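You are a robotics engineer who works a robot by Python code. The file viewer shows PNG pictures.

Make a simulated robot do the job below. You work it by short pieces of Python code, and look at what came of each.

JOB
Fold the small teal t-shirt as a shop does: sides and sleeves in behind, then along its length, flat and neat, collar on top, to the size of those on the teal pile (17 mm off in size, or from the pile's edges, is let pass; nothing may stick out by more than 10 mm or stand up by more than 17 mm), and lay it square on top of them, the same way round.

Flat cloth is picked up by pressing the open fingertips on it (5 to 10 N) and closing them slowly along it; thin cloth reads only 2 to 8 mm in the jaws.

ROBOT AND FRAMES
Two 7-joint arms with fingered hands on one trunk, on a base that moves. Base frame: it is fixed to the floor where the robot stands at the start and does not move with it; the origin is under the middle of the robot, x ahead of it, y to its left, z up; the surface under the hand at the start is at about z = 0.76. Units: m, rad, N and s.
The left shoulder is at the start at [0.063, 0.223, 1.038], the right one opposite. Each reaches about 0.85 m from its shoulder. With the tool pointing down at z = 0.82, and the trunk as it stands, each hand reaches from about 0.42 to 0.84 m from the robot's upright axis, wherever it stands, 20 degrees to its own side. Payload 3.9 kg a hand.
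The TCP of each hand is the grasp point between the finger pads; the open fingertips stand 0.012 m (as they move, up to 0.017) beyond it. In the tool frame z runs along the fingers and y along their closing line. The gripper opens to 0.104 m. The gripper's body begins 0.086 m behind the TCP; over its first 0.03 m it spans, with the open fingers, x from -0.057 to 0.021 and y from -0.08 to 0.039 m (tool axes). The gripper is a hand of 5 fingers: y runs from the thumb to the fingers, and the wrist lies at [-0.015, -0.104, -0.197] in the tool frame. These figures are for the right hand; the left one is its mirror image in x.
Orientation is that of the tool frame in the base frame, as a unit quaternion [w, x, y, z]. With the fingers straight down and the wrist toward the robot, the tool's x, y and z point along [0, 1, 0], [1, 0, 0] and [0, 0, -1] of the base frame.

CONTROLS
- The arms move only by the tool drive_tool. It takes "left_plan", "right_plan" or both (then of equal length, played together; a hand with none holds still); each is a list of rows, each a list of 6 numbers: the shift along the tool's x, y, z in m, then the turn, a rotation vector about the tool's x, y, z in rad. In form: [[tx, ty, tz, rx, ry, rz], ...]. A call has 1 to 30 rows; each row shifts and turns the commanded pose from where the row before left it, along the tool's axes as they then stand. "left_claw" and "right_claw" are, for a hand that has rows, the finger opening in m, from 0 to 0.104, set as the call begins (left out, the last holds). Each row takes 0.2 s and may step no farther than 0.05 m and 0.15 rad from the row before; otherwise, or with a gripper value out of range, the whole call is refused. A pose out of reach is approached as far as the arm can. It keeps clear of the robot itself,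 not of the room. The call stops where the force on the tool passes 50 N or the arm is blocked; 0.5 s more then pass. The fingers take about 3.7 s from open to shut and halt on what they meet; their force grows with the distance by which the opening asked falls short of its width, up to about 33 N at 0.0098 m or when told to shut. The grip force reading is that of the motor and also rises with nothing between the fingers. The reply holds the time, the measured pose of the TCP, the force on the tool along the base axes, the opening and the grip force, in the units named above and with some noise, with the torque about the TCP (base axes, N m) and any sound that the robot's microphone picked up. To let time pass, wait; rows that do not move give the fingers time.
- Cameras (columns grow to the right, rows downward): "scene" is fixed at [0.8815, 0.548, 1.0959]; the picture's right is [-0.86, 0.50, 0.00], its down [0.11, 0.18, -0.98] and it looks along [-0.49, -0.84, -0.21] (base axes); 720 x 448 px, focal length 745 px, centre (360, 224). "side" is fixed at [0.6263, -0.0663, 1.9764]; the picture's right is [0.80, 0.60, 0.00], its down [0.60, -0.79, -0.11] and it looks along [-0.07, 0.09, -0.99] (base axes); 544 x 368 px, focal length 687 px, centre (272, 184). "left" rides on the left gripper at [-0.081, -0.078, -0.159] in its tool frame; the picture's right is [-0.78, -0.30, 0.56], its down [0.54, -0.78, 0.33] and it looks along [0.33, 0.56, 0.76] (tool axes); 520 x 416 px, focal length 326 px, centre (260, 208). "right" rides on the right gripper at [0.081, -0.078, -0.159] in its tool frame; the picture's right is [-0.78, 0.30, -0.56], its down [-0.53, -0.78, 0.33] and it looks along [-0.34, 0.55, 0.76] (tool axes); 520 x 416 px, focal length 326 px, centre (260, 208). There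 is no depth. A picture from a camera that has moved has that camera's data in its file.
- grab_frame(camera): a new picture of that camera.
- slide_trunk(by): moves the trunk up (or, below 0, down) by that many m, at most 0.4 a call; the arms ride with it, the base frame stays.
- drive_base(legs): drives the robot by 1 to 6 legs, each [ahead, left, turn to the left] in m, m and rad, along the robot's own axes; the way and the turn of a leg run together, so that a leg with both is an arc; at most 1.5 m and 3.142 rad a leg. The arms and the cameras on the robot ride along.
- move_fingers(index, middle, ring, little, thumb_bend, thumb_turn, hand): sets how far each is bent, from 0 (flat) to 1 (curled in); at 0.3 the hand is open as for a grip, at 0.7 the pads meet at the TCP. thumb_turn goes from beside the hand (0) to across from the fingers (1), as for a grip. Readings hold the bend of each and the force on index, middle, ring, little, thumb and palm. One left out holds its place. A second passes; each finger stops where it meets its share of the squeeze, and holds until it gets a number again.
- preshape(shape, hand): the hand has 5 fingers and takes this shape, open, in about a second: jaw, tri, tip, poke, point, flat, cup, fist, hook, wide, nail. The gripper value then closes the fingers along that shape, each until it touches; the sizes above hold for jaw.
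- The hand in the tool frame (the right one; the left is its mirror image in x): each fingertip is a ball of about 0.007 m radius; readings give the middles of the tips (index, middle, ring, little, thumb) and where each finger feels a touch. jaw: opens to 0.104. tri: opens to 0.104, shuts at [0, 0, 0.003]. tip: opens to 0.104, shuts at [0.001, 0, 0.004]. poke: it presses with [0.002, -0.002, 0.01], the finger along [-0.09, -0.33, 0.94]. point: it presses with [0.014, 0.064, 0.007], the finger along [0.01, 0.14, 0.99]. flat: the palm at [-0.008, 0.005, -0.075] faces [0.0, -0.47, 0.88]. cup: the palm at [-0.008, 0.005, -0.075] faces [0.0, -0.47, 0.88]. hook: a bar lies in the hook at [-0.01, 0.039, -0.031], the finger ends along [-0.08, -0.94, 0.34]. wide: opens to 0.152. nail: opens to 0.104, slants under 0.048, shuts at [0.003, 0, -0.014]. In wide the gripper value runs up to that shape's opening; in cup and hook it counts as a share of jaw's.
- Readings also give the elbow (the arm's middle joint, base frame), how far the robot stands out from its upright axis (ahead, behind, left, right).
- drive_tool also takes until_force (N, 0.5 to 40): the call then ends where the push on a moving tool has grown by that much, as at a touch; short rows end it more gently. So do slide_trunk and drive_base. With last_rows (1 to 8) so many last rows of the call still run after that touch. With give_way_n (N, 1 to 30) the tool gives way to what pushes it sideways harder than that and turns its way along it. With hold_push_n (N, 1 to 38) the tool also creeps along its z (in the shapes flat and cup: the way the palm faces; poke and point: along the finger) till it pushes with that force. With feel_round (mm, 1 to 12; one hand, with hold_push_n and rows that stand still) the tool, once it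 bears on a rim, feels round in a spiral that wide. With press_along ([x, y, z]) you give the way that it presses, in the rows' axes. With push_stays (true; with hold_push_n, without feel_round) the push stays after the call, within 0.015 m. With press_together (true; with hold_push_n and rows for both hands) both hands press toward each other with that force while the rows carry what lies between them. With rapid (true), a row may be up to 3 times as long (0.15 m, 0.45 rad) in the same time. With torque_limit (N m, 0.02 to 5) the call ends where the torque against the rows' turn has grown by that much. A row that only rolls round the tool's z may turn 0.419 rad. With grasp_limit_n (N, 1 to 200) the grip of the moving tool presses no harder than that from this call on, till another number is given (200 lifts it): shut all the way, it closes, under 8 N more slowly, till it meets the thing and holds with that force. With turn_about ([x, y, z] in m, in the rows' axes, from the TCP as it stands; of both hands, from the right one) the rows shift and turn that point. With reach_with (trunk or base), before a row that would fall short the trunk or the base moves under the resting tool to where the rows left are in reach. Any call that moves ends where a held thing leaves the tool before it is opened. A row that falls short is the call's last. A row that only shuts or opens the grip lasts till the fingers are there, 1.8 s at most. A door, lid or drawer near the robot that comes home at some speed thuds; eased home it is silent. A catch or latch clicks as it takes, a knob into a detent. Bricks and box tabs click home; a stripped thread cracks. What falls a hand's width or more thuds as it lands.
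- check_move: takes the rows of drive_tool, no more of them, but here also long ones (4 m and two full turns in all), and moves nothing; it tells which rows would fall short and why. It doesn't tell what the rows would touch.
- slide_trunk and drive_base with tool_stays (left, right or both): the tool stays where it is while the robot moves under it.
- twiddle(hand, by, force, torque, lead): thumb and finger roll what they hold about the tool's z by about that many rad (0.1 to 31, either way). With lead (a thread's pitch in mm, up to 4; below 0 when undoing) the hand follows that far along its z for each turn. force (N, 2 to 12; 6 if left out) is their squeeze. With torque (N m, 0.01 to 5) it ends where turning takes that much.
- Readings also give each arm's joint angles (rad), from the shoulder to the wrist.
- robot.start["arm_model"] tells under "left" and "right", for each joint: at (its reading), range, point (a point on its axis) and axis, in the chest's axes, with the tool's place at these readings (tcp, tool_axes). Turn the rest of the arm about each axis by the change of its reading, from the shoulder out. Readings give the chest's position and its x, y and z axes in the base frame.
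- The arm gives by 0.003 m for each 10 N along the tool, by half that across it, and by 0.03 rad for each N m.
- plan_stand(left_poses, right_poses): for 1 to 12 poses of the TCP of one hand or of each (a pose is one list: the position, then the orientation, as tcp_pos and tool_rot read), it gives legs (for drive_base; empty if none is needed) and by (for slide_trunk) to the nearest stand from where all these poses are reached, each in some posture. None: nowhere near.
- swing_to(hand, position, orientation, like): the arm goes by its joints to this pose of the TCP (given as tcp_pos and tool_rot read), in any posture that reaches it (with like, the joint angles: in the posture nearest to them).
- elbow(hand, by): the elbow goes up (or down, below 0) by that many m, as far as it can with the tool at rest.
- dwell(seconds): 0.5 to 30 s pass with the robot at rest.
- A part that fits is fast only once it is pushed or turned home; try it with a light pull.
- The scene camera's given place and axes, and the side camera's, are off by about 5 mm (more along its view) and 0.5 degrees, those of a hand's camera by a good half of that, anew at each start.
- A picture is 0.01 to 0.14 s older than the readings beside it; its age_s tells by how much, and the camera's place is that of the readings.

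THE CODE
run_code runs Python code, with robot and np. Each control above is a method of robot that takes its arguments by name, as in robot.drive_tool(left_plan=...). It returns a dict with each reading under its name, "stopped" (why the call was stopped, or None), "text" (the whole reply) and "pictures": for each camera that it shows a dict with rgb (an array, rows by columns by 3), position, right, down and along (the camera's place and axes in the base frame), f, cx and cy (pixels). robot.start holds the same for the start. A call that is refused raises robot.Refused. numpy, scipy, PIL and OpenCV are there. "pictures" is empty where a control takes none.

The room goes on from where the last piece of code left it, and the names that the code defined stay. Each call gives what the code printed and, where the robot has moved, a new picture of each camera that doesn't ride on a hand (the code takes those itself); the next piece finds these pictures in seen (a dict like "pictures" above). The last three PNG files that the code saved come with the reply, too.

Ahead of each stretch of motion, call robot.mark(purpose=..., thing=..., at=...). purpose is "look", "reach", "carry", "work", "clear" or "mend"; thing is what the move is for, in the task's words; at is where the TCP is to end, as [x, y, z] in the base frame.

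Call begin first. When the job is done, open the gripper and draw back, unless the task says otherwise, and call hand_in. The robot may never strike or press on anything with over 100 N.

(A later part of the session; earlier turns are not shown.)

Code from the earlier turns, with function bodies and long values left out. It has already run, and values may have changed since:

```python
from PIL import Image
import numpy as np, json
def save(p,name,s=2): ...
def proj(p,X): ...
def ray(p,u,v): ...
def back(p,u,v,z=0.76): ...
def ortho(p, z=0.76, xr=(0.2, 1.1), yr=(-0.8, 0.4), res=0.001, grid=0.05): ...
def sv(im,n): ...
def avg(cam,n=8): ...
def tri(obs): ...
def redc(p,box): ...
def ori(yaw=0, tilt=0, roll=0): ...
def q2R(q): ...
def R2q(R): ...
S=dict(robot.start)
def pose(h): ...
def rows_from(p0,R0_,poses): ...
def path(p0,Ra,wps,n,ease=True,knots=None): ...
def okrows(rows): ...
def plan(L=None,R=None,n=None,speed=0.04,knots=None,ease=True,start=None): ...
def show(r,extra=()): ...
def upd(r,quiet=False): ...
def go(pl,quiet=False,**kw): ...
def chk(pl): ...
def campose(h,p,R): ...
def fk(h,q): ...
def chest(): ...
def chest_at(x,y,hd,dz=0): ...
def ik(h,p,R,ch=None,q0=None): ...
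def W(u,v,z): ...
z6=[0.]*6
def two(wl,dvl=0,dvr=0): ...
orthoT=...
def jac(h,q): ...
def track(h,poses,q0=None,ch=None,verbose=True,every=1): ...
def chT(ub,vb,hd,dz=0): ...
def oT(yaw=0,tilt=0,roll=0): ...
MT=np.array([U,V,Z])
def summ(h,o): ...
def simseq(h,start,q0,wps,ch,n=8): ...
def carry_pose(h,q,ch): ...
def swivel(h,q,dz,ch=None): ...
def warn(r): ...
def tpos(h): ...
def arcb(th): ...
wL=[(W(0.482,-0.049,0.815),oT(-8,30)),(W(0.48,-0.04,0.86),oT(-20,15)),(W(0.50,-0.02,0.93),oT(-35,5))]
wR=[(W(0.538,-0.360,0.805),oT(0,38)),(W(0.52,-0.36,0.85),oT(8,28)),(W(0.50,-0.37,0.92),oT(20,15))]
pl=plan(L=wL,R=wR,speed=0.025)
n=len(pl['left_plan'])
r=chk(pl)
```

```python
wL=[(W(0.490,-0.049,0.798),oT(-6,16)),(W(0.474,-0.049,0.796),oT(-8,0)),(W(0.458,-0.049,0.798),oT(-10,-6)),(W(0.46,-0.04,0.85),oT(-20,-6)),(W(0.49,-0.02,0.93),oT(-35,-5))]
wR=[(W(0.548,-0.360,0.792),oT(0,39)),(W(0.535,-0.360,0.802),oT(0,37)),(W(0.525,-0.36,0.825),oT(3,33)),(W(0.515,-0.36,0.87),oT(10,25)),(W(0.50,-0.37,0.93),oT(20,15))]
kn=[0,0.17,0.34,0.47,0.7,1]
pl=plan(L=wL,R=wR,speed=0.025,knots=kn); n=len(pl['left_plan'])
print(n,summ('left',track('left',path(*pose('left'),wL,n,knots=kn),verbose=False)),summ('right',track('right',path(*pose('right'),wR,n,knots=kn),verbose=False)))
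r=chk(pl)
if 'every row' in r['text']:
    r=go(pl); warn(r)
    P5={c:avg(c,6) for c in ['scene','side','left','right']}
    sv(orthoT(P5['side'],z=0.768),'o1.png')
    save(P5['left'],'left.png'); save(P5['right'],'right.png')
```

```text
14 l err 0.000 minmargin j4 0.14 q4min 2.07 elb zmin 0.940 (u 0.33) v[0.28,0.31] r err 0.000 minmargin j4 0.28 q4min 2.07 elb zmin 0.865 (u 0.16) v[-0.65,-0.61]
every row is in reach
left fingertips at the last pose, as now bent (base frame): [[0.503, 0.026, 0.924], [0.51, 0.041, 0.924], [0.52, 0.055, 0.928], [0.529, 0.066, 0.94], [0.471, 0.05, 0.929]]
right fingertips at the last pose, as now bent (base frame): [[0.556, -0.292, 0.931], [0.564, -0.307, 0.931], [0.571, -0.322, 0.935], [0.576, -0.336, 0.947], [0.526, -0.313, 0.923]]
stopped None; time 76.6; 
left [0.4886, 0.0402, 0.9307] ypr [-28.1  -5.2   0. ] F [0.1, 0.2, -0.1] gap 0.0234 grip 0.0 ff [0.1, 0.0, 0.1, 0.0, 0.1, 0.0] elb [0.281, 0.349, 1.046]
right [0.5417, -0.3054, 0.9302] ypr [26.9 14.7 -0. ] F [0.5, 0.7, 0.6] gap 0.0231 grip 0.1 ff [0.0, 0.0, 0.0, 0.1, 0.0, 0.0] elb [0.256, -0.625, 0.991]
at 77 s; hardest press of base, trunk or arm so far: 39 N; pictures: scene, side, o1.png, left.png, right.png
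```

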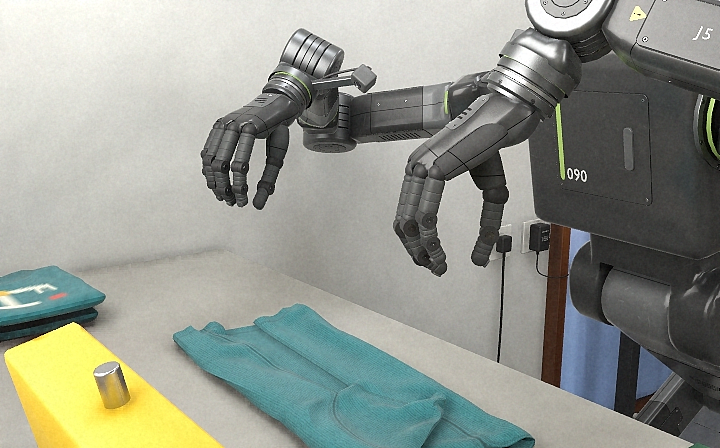

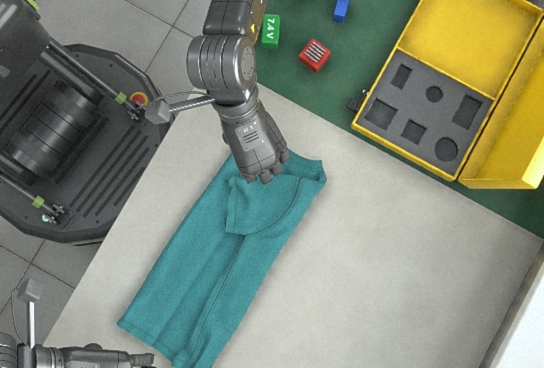

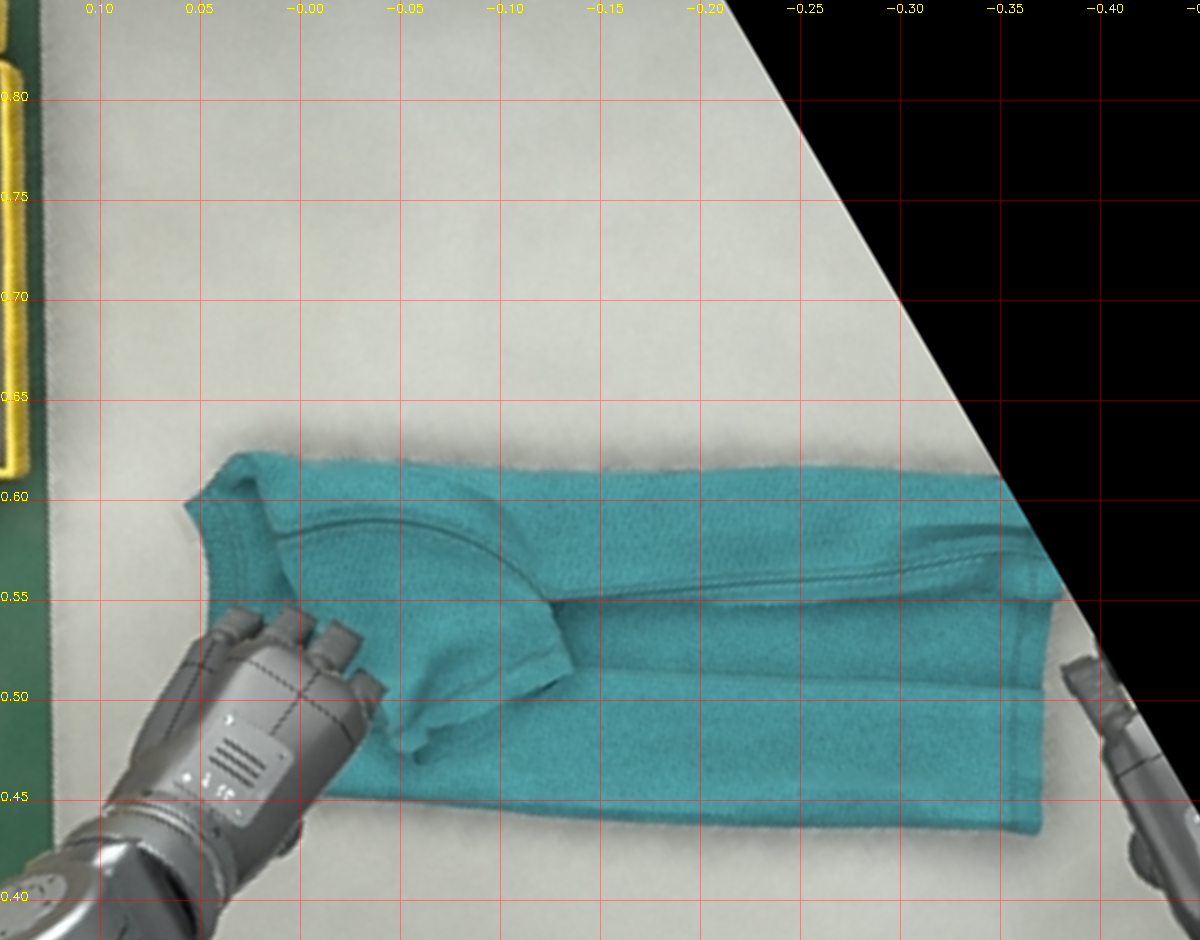

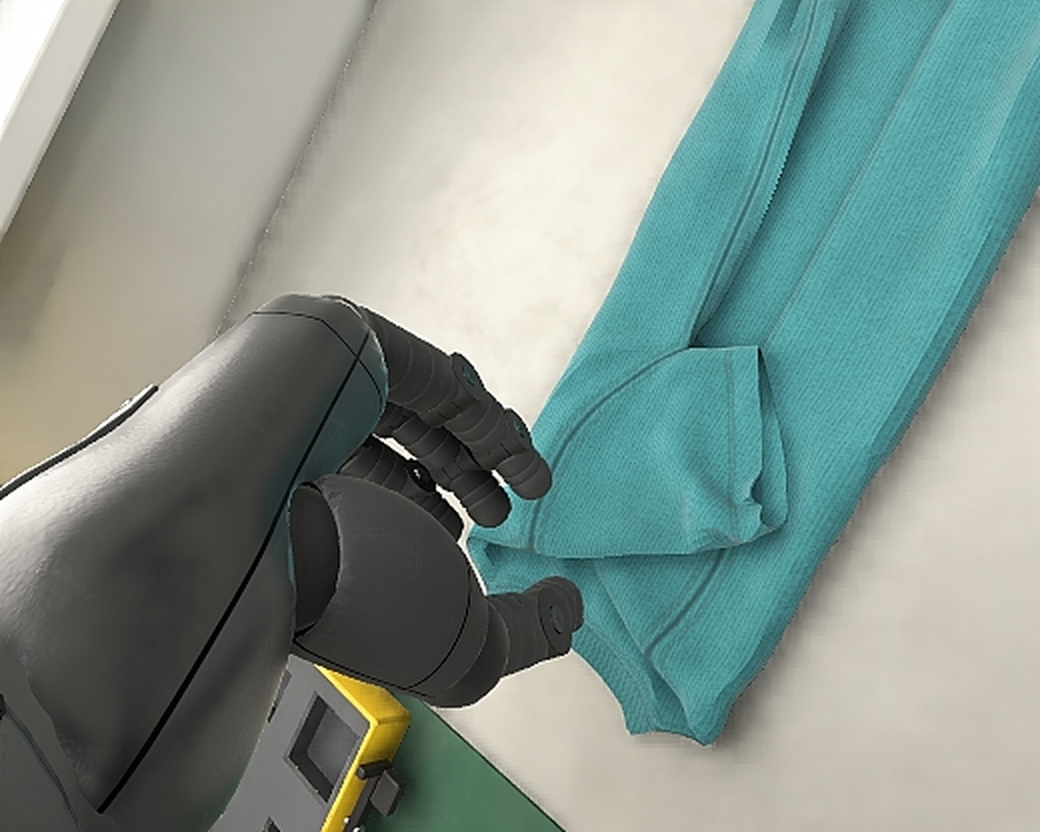

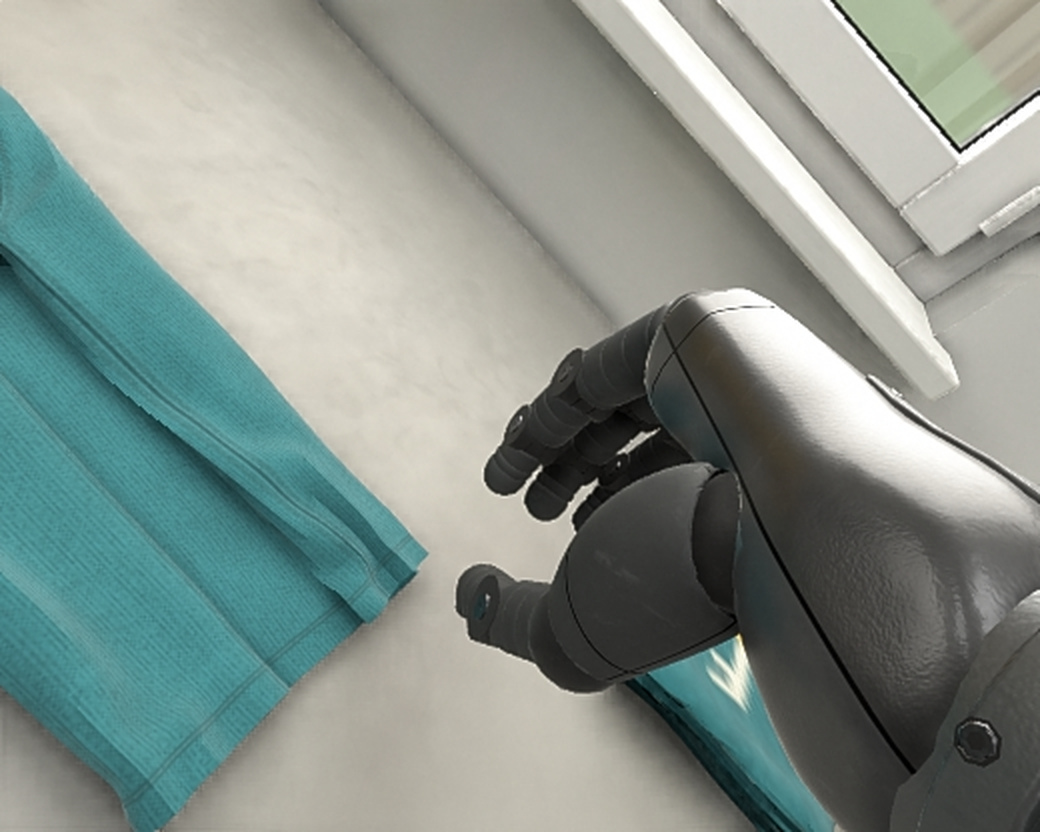

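```python
def T3(obs): X,e=tri(obs); return (MT@X).round(4),[x.tolist() for x in e]
sv(np.hstack([orthoT(P5['right'],z=0.768,ur=(0.40,0.66),vr=(-0.43,-0.2),res=0.0004),orthoT(P5['side'],z=0.768,ur=(0.40,0.66),vr=(-0.43,-0.2),res=0.0004)]),'o1.png')
sv(np.hstack([orthoT(P5['left'],z=0.768,ur=(0.40,0.66),vr=(-0.2,0.1),res=0.0004),orthoT(P5['side'],z=0.768,ur=(0.40,0.66),vr=(-0.2,0.1),res=0.0004)]),'o2.png')
Image.fromarray(P5['scene']['rgb'][290:448,160:550]).resize((1560,632),Image.LANCZOS).save('b.png')
ch=chest()
for yL,yR,t0,t1 in [(-70,60,0,25),(-70,70,0,25),(-80,70,0,25),(-75,65,0,15)]:
    o,_,q=simseq('left',pose('left'),S['left_joint angles'],[(W(0.582,-0.36,0.85),oT(yL,t0)),(W(0.582,-0.36,0.775),oT(yL,t0)),(W(0.59,-0.16,0.92),oT(yL,t1/2)),(W(0.60,-0.01,0.80),oT(yL,t1))],ch); a=summ('left',o)
    o,_,q=simseq('right',pose('right'),S['right_joint angles'],[(W(0.458,-0.355,0.85),oT(yR,t0)),(W(0.458,-0.355,0.775),oT(yR,t0)),(W(0.468,-0.16,0.92),oT(yR,-t1/2)),(W(0.478,-0.01,0.80),oT(yR,-t1))],ch)
    print(yL,yR,a,'|',summ('right',o))
```

```text
-70 60 l err 0.000 minmargin j2 0.32 q4min 0.89 elb zmin 0.921 (u 0.29) v[-0.00,0.31] | r err 0.000 minmargin j2 0.15 q4min 1.07 elb zmin 0.947 (u 0.18) v[-0.65,-0.30]
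-70 70 l err 0.000 minmargin j2 0.32 q4min 0.89 elb zmin 0.921 (u 0.29) v[-0.00,0.31] | r err 0.000 minmargin j2 0.14 q4min 1.05 elb zmin 0.945 (u 0.19) v[-0.65,-0.30]
-80 70 l err 0.000 minmargin j2 0.28 q4min 0.77 elb zmin 0.913 (u 0.31) v[-0.01,0.29] | r err 0.000 minmargin j2 0.14 q4min 1.05 elb zmin 0.945 (u 0.19) v[-0.65,-0.30]
-75 65 l err 0.000 minmargin j2 0.30 q4min 0.83 elb zmin 0.938 (u 0.32) v[-0.01,0.30] | r err 0.000 minmargin j2 0.28 q4min 1.28 elb zmin 0.946 (u 0.19) v[-0.65,-0.34]
at 77 s; hardest press of base, trunk or arm so far: 39 N; pictures: o1.png, o2.png, b.png
```

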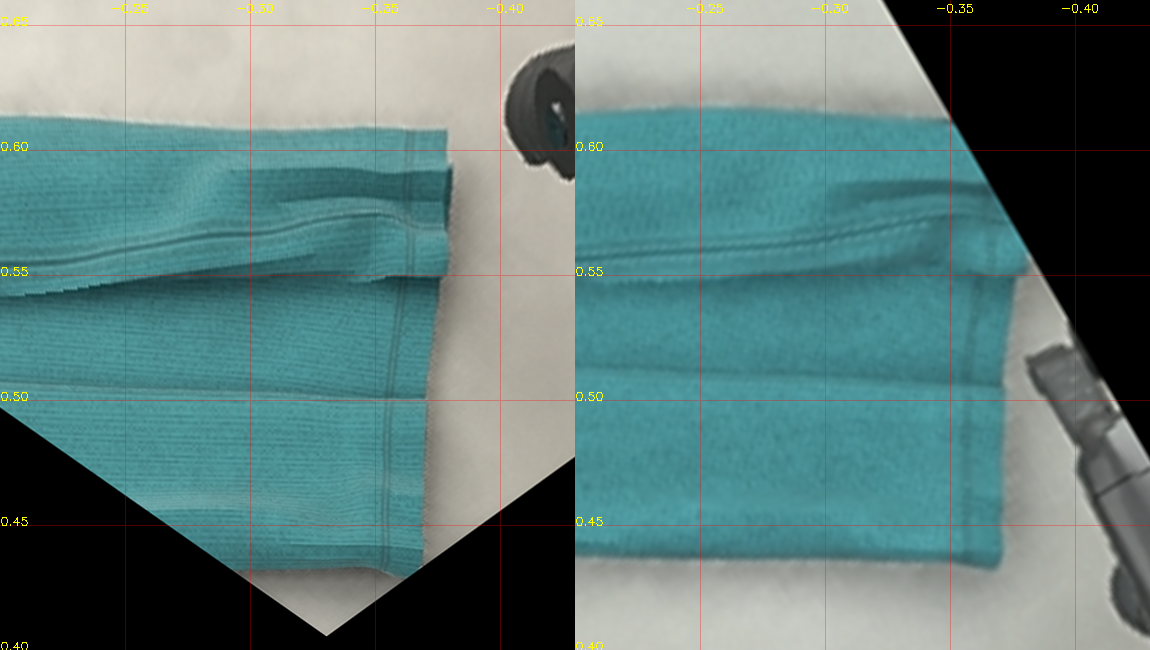

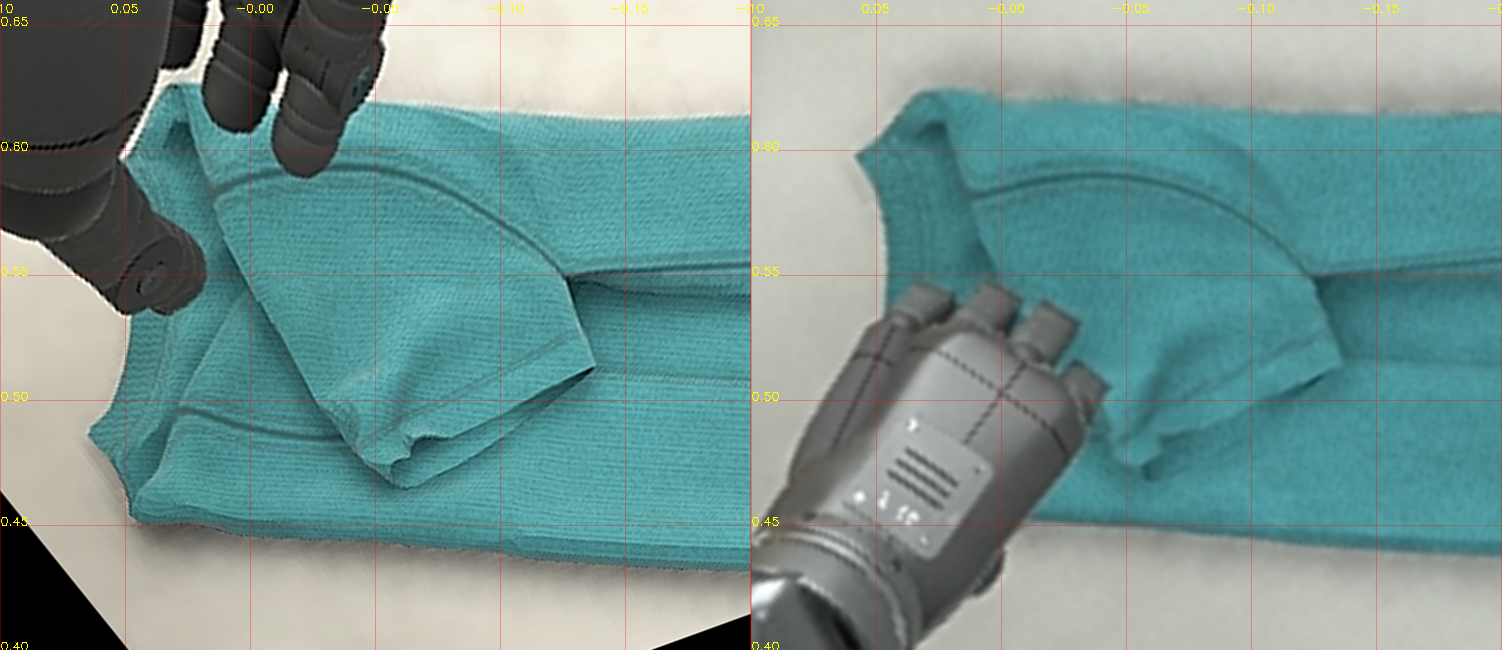

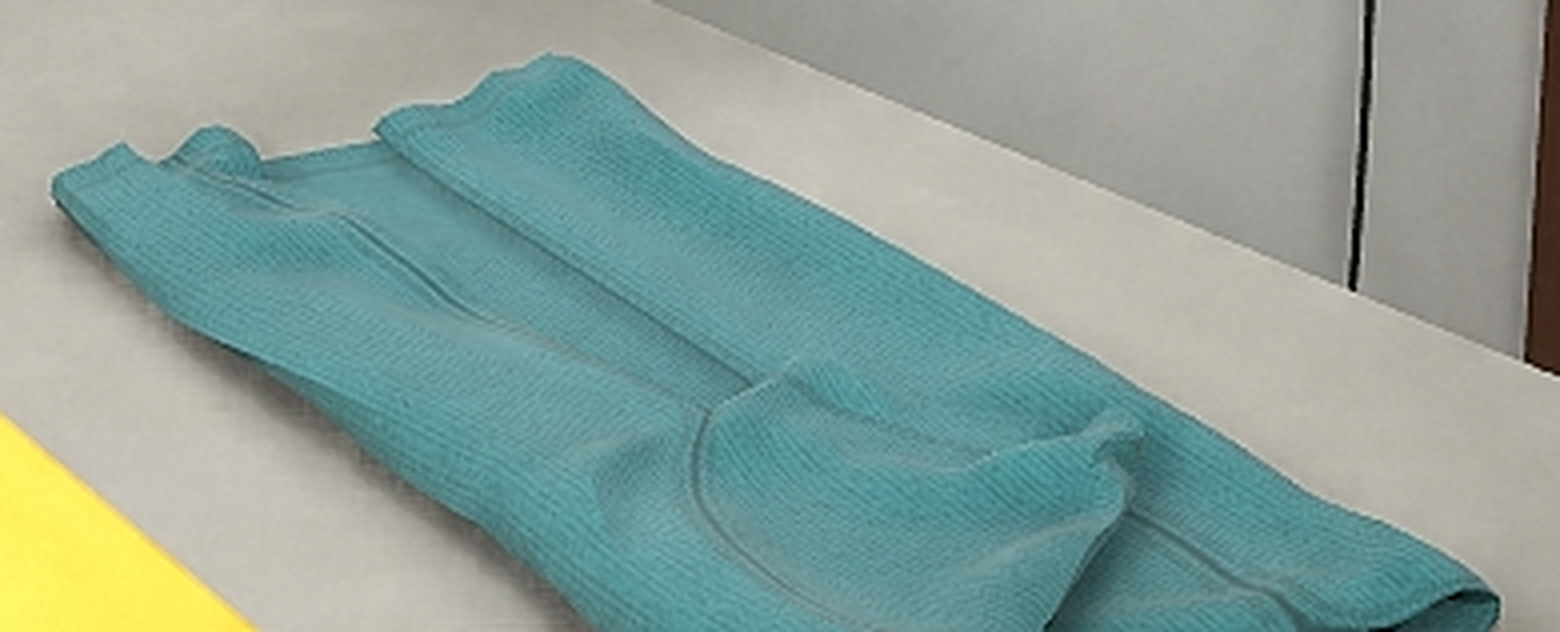

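```python
YL,YR=-75,70
wL=[(W(0.565,-0.25,0.91),oT(-65,0)),(W(0.580,-0.353,0.83),oT(YL,0)),(W(0.580,-0.355,0.795),oT(YL,0))]
wR=[(W(0.47,-0.365,0.895),oT(55,5)),(W(0.458,-0.346,0.83),oT(YR,0)),(W(0.458,-0.344,0.795),oT(YR,0))]
kn=[0,0.55,0.87,1]
pl=plan(L=wL,R=wR,speed=0.035,knots=kn); n=len(pl['left_plan'])
print(n,summ('left',track('left',path(*pose('left'),wL,n,knots=kn),verbose=False)),summ('right',track('right',path(*pose('right'),wR,n,knots=kn),verbose=False)))
r=chk(pl)
if 'every row' in r['text']:
    robot.mark(purpose='reach',thing='teal t-shirt, hem corners',at=W(0.458,-0.344,0.776).tolist())
    r=go(pl,left_claw=0.029,right_claw=0.029); warn(r); print(S['stands out'])
    save(avg('left',3),'left.png'); save(avg('right',3),'right.png')
```

```text
16 l err 0.000 minmargin j2 0.33 q4min 0.89 elb zmin 0.979 (u 0.40) v[0.00,0.30] r err 0.000 minmargin j4 0.40 q4min 1.83 elb zmin 0.948 (u 0.20) v[-0.65,-0.63]
every row is in reach
left fingertips at the last pose, as now bent (base frame): [[0.621, -0.303, 0.791], [0.637, -0.295, 0.791], [0.653, -0.29, 0.796], [0.667, -0.287, 0.808], [0.612, -0.263, 0.792]]
right fingertips at the last pose, as now bent (base frame): [[0.495, -0.266, 0.791], [0.512, -0.269, 0.791], [0.528, -0.273, 0.795], [0.544, -0.275, 0.807], [0.493, -0.304, 0.792]]
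stopped None; time 81.2; 
left [0.6193, -0.282, 0.7956] ypr [-68.1   0.    0.1] F [-0.1, 0.1, 0.3] gap 0.028 grip 0.1 ff [0.0, 0.0, 0.0, 0.0, 0.1, 0.0] elb [0.4, 0.057, 0.995]
right [0.4966, -0.2851, 0.7955] ypr [76.6  0.  -0.1] F [0.2, -0.4, 0.9] gap 0.028 grip 0.0 ff [0.0, 0.1, 0.1, 0.0, 0.1, 0.1] elb [0.273, -0.601, 0.949]
[0.67, 0.43, 0.28, 0.55]
at 81 s; hardest press of base, trunk or arm so far: 39 N; pictures: scene, side, left.png, right.png
```

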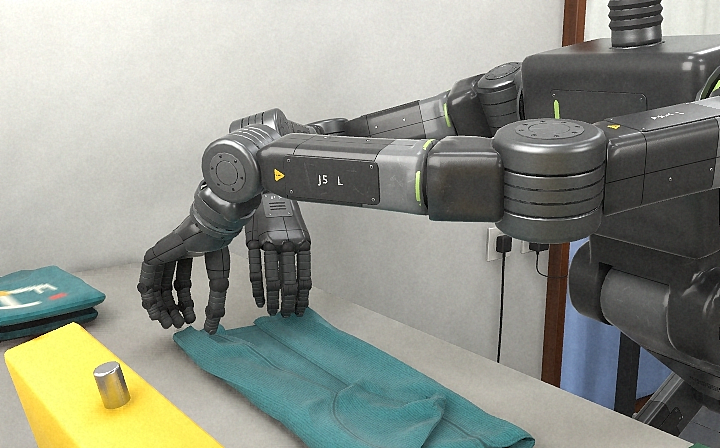

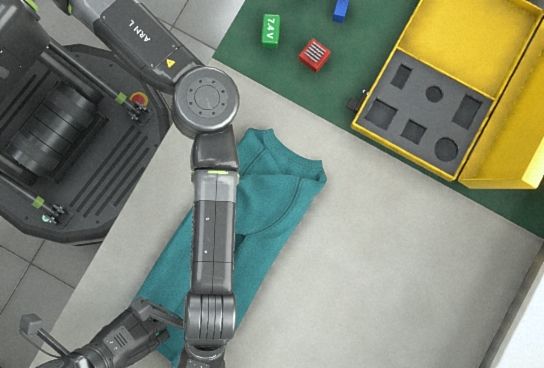

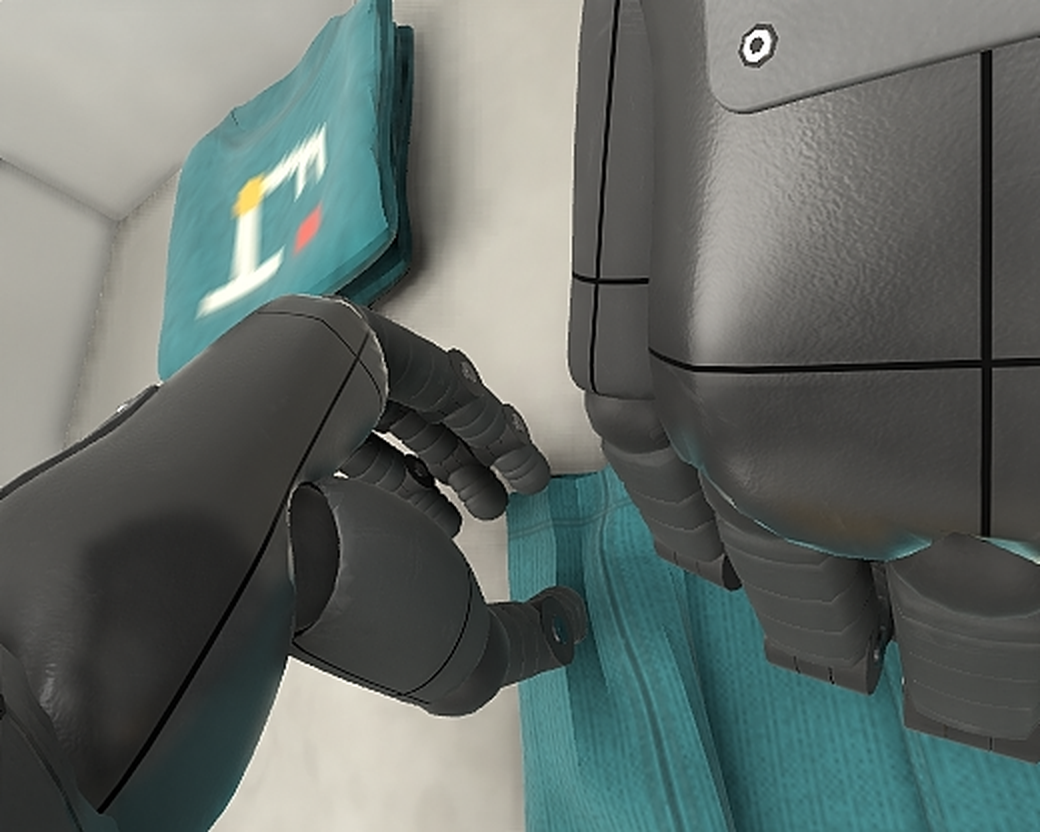

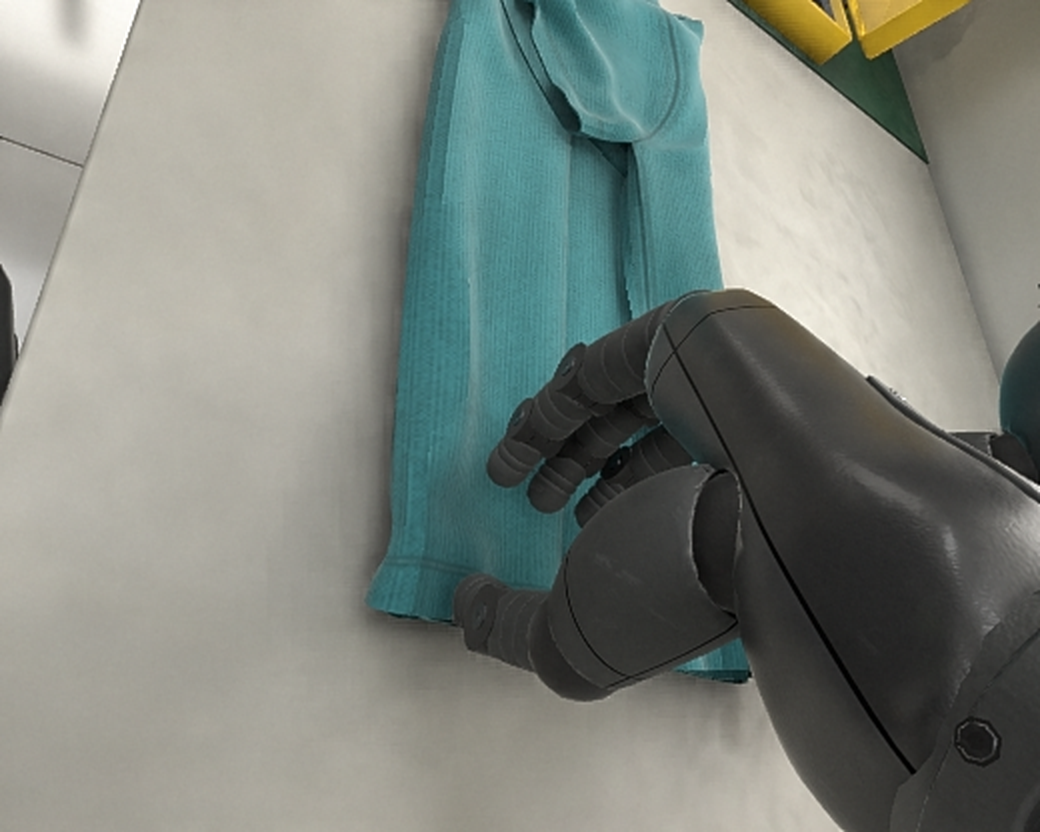

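```python
P6={c:avg(c,6) for c in ['left']}
pl=plan(L=[(W(0.580,-0.353,0.779),oT(YL,0))],R=[(W(0.458,-0.342,0.779),oT(YR,0))],n=3)
pl={k:v+[z6]*6 for k,v in pl.items()}
r=go(pl,hold_push_n=7); warn(r)
save(avg('left',3),'left0.png')
r=go({'left_plan':[z6]*8,'right_plan':[z6]*8},hold_push_n=7,left_claw=0.0,right_claw=0.0); warn(r)
print(S['left_fingertips'],S['right_fingertips'])
save(avg('left',3),'left.png'); save(avg('right',3),'right.png')
```

```text
stopped None; time 83.6; 
left [0.6189, -0.2803, 0.7758] ypr [-68.1   0.4   0.2] F [0.2, -0.1, 6.2] gap 0.029 grip 0.1 ff [0.0, 0.0, 0.1, 0.0, 0.0, 0.0] elb [0.398, 0.058, 0.982]
right [0.4971, -0.2833, 0.7758] ypr [77.1  0.  -0.1] F [-0.3, -0.2, 6.0] gap 0.0283 grip 0.0 ff [0.0, 0.1, 0.1, 0.0, 0.1, 0.0] elb [0.272, -0.598, 0.9399]
stopped None; time 86.7; 
left [0.6192, -0.2802, 0.7761] ypr [-68.1   0.4   0.2] F [0.4, 0.8, 7.2] gap 0.0 grip 32.9 ff [0.0, 0.0, 0.1, 0.0, 0.1, 0.0] elb [0.398, 0.058, 0.982]
right [0.4973, -0.2831, 0.776] ypr [77.   0.3 -0.2] F [1.6, -0.8, 6.6] gap 0.0 grip 33.0 ff [0.0, 0.1, 0.0, 0.0, 0.0, 0.0] elb [0.272, -0.599, 0.94]
[[-0.0069, 0.0061, 0.004], [0.0109, 0.0031, 0.005], [0.0273, 0.0004, -0.0002], [0.0431, 0.0021, -0.012], [0.0001, -0.008, 0.003]] [[0.0072, 0.0041, 0.0046], [-0.0088, 0.0044, 0.0053], [-0.0279, -0.0001, 0.0007], [-0.0432, 0.0022, -0.0121], [-0.001, -0.0059, 0.0024]]
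at 87 s; hardest press of base, trunk or arm so far: 39 N; pictures: scene, side, left0.png, left.png, right.png
```

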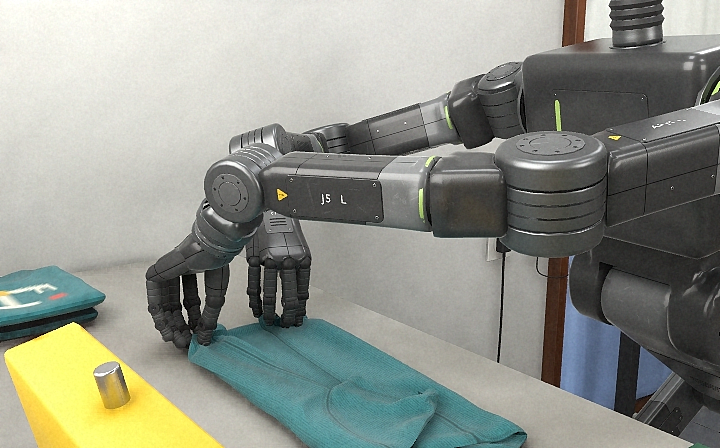

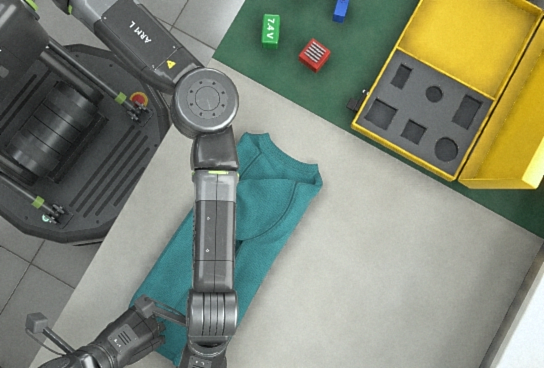

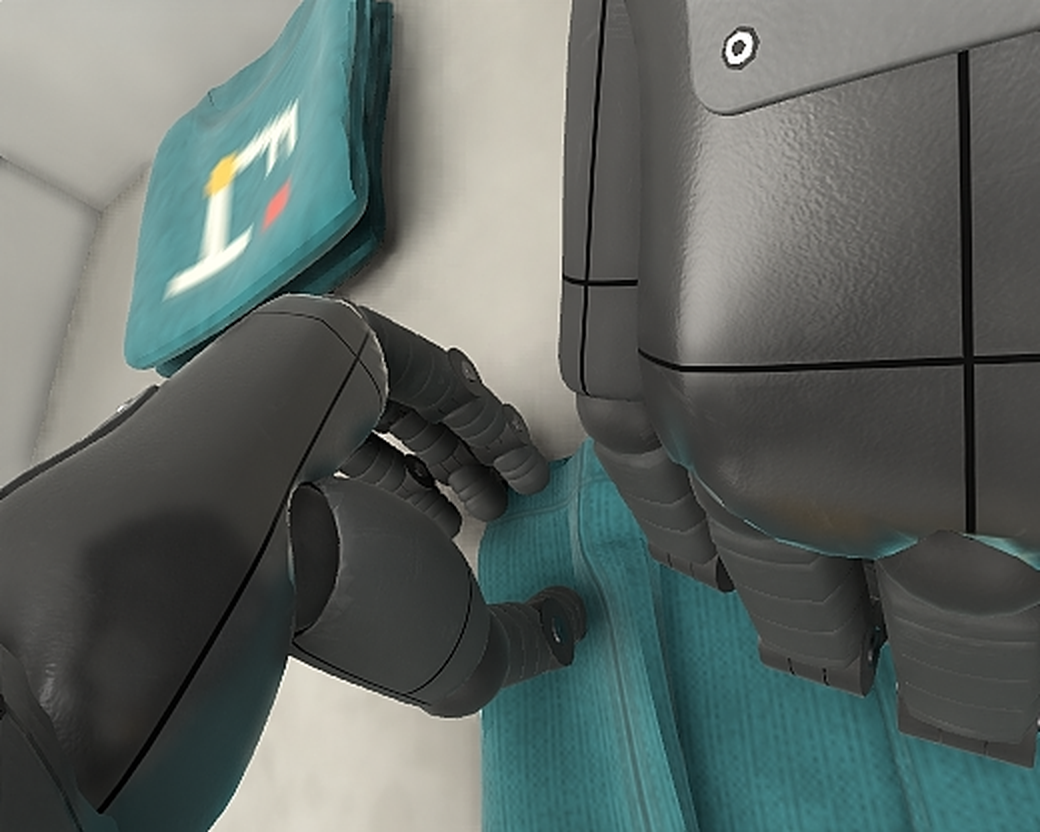

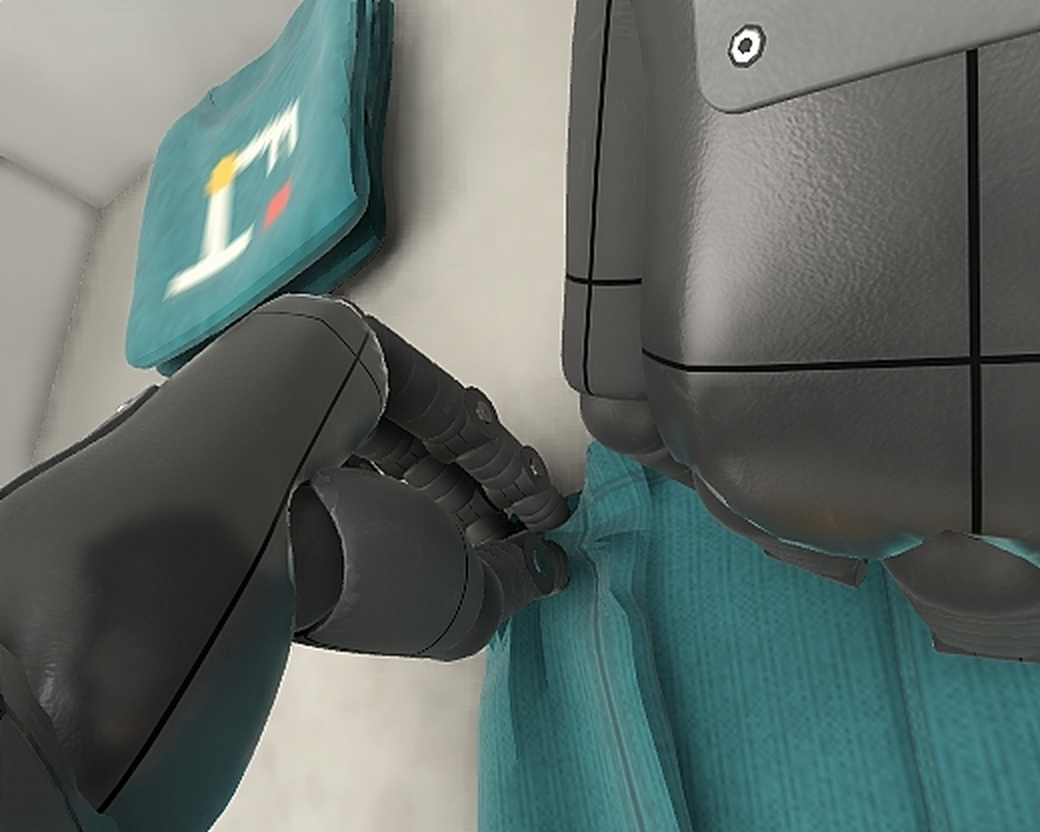

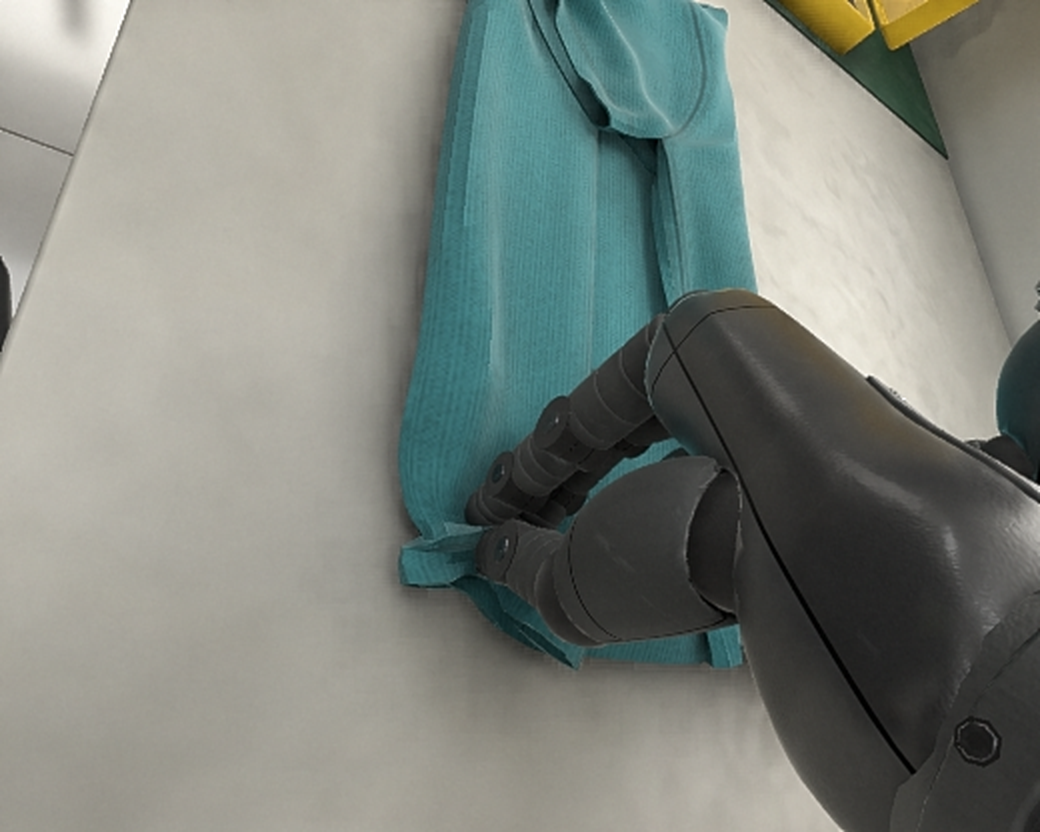

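```python
robot.mark(purpose='work',thing='teal t-shirt: fold it along its length, hem up to the collar',at=W(0.478,-0.02,0.80).tolist())
wL=[(W(0.580,-0.346,0.795),oT(YL,0)),(W(0.583,-0.28,0.862),oT(YL,3))]; wR=[(W(0.458,-0.335,0.795),oT(YR,0)),(W(0.461,-0.272,0.862),oT(YR,-3))]
pl=plan(L=wL,R=wR,speed=0.02); r=chk(pl)
if 'every row' in r['text']:
    r=go(pl); warn(r)
    p=avg('side',6); sv(orthoT(p,z=0.766),'o1.png')
    save(avg('left',3),'left.png'); save(avg('right',3),'right.png')
```

```text
every row is in reach
left fingertips at the last pose, as now bent (base frame): [[0.609, -0.215, 0.855], [0.624, -0.206, 0.854], [0.638, -0.196, 0.858], [0.653, -0.192, 0.871], [0.61, -0.199, 0.855]]
right fingertips at the last pose, as now bent (base frame): [[0.484, -0.209, 0.853], [0.5, -0.212, 0.853], [0.518, -0.221, 0.858], [0.533, -0.221, 0.87], [0.49, -0.221, 0.856]]
stopped None; time 88.9; 
left [0.6131, -0.2065, 0.8589] ypr [-67.8   2.5  -0.1] F [0.1, -0.1, 0.0] gap 0.0 grip 33.1 ff [0.0, 0.0, 0.1, 0.0, 0.0, 0.0] elb [0.4, 0.145, 1.017]
right [0.4906, -0.2143, 0.8588] ypr [77.1 -3.1  0.2] F [0.4, -0.3, 0.5] gap 0.0 grip 32.6 ff [0.0, 0.1, 0.0, 0.0, 0.0, 0.0] elb [0.329, -0.552, 0.97]
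at 89 s; hardest press of base, trunk or arm so far: 39 N; pictures: scene, side, o1.png, left.png, right.png
```

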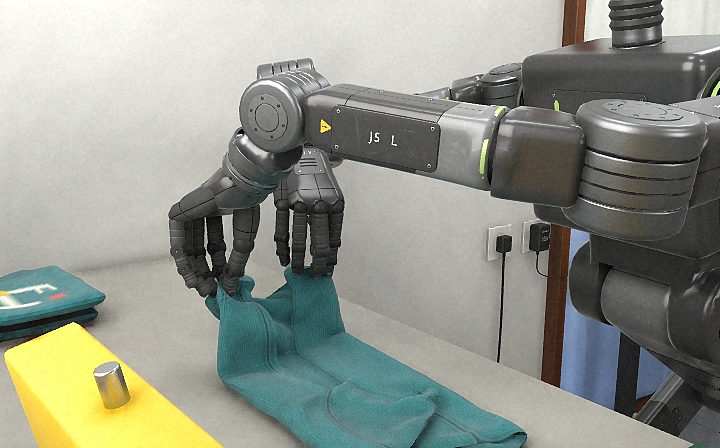

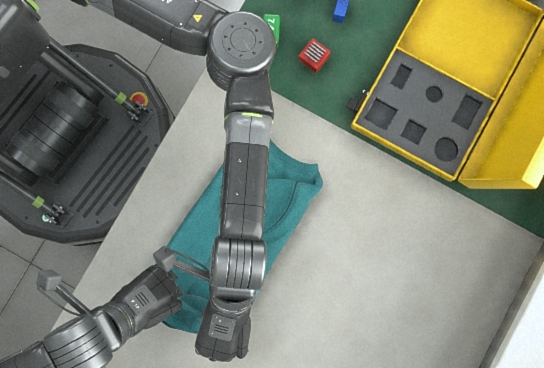

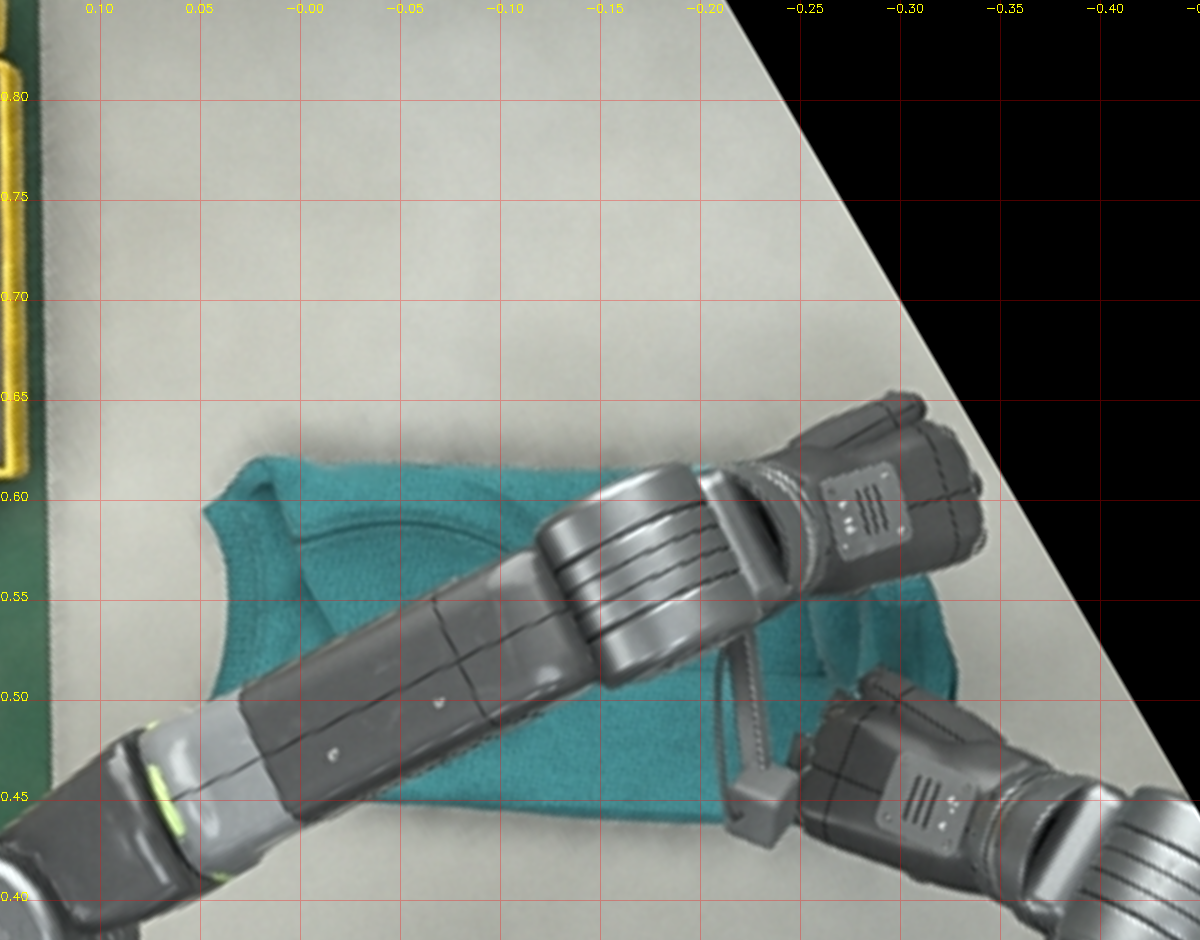

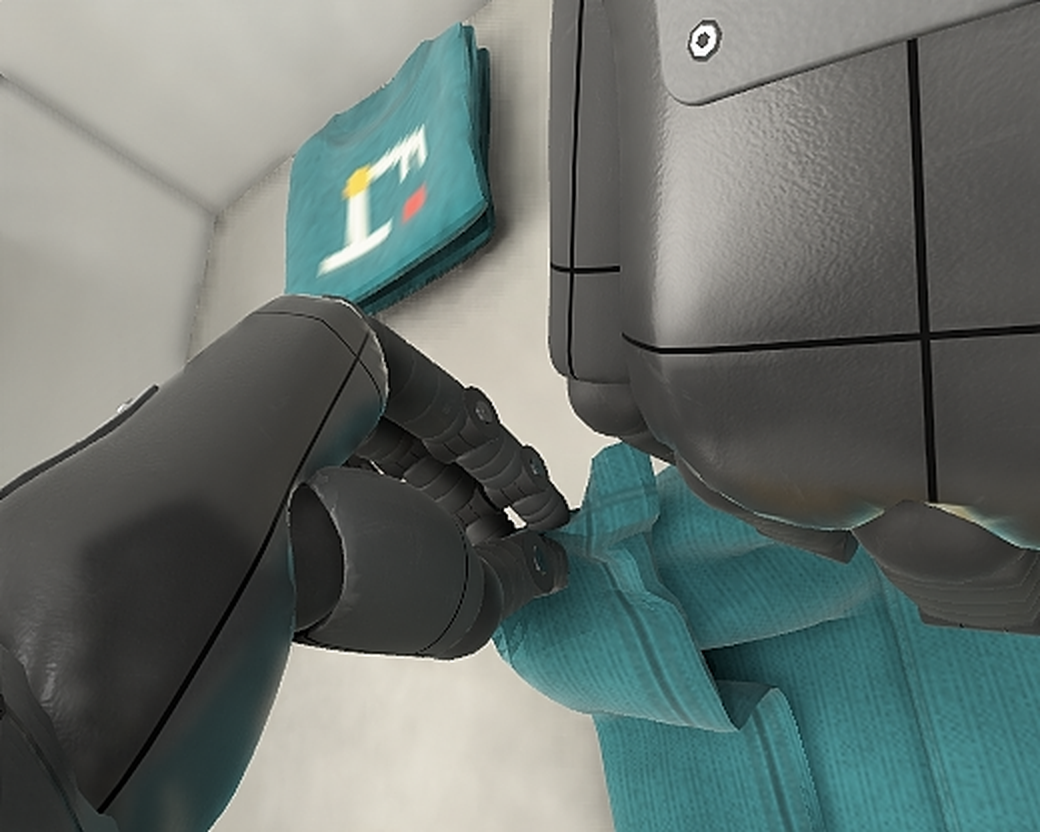

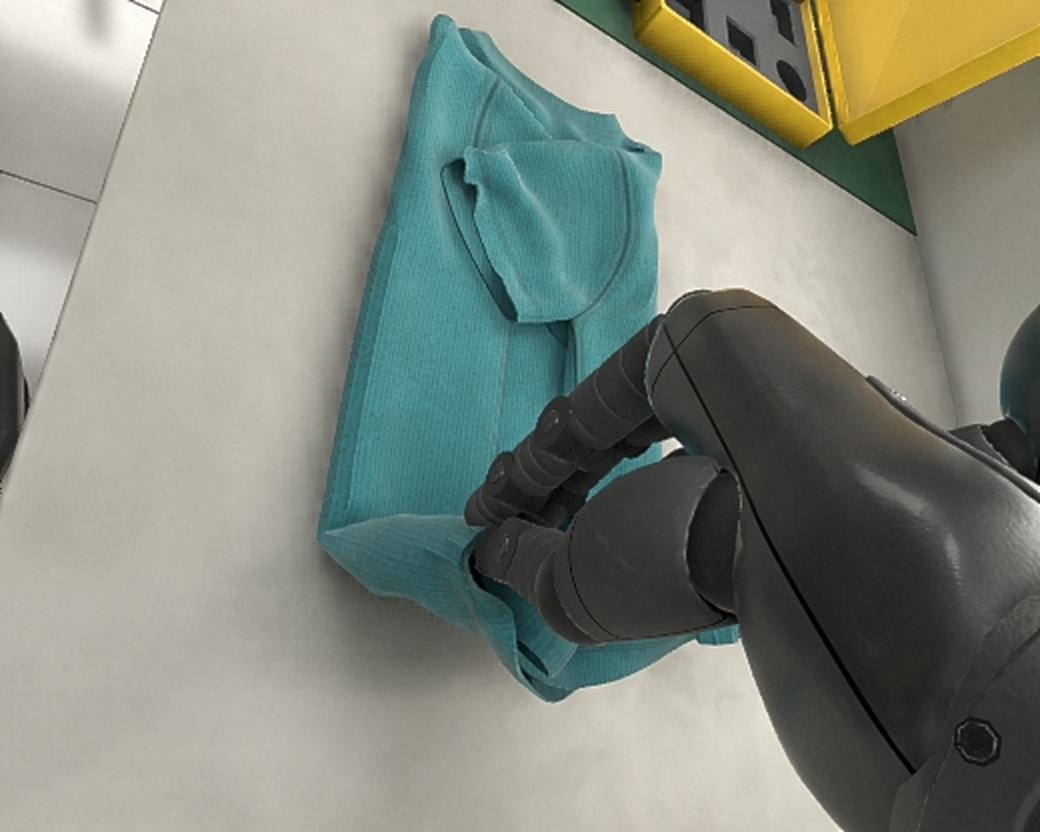

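```python
def wc(v,z,f,dv=0): return (W(0.580+0.012*f,v,z),oT(YL,22*f)),(W(0.458+0.012*f,v+0.009*(1-f),z),oT(YR,-22*f))
pts=[(-0.225,0.90,0.35),(-0.17,0.915,0.52),(-0.11,0.882,0.72),(-0.06,0.84,0.88)]
wL=[wc(*p)[0] for p in pts]; wR=[wc(*p)[1] for p in pts]
pl=plan(L=wL,R=wR,speed=0.02); n=len(pl['left_plan'])
print(n,summ('left',track('left',path(*pose('left'),wL+[wc(-0.02,0.80,1)[0]],n),verbose=False)),summ('right',track('right',path(*pose('right'),wR+[wc(-0.02,0.80,1)[1]],n),verbose=False)))
r=chk(pl)
if 'every row' in r['text']:
    r=go(pl); warn(r)
    p=avg('side',6); sv(orthoT(p,z=0.775),'o1.png')
    save(avg('left',3),'left.png'); save(avg('right',3),'right.png')
```

```text
16 l err 0.000 minmargin j2 0.64 q4min 1.24 elb zmin 0.938 (u 0.30) v[0.10,0.31] r err 0.000 minmargin j2 0.23 q4min 1.20 elb zmin 0.973 (u 0.27) v[-0.58,-0.32]
every row is in reach
left fingertips at the last pose, as now bent (base frame): [[0.589, 0.003, 0.837], [0.605, 0.012, 0.835], [0.618, 0.022, 0.839], [0.632, 0.03, 0.851], [0.591, 0.017, 0.834]]
right fingertips at the last pose, as now bent (base frame): [[0.465, 0.002, 0.833], [0.481, 0.0, 0.833], [0.499, -0.008, 0.839], [0.515, -0.005, 0.85], [0.471, -0.007, 0.839]]
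stopped None; time 93.7; 
left [0.5929, 0.0125, 0.8389] ypr [-68.   19.3  -0. ] F [-0.1, 0.3, 0.3] gap 0.0 grip 33.1 ff [0.0, 0.0, 0.0, 0.1, 0.0, 0.0] elb [0.289, 0.329, 0.958]
right [0.4714, -0.0017, 0.8389] ypr [ 77.3 -19.3   0.1] F [-0.9, -0.3, 0.7] gap 0.0 grip 33.0 ff [0.0, 0.0, 0.0, 0.1, 0.0, 0.0] elb [0.402, -0.328, 1.008]
at 94 s; hardest press of base, trunk or arm so far: 39 N; pictures: scene, side, o1.png, left.png, right.png
```

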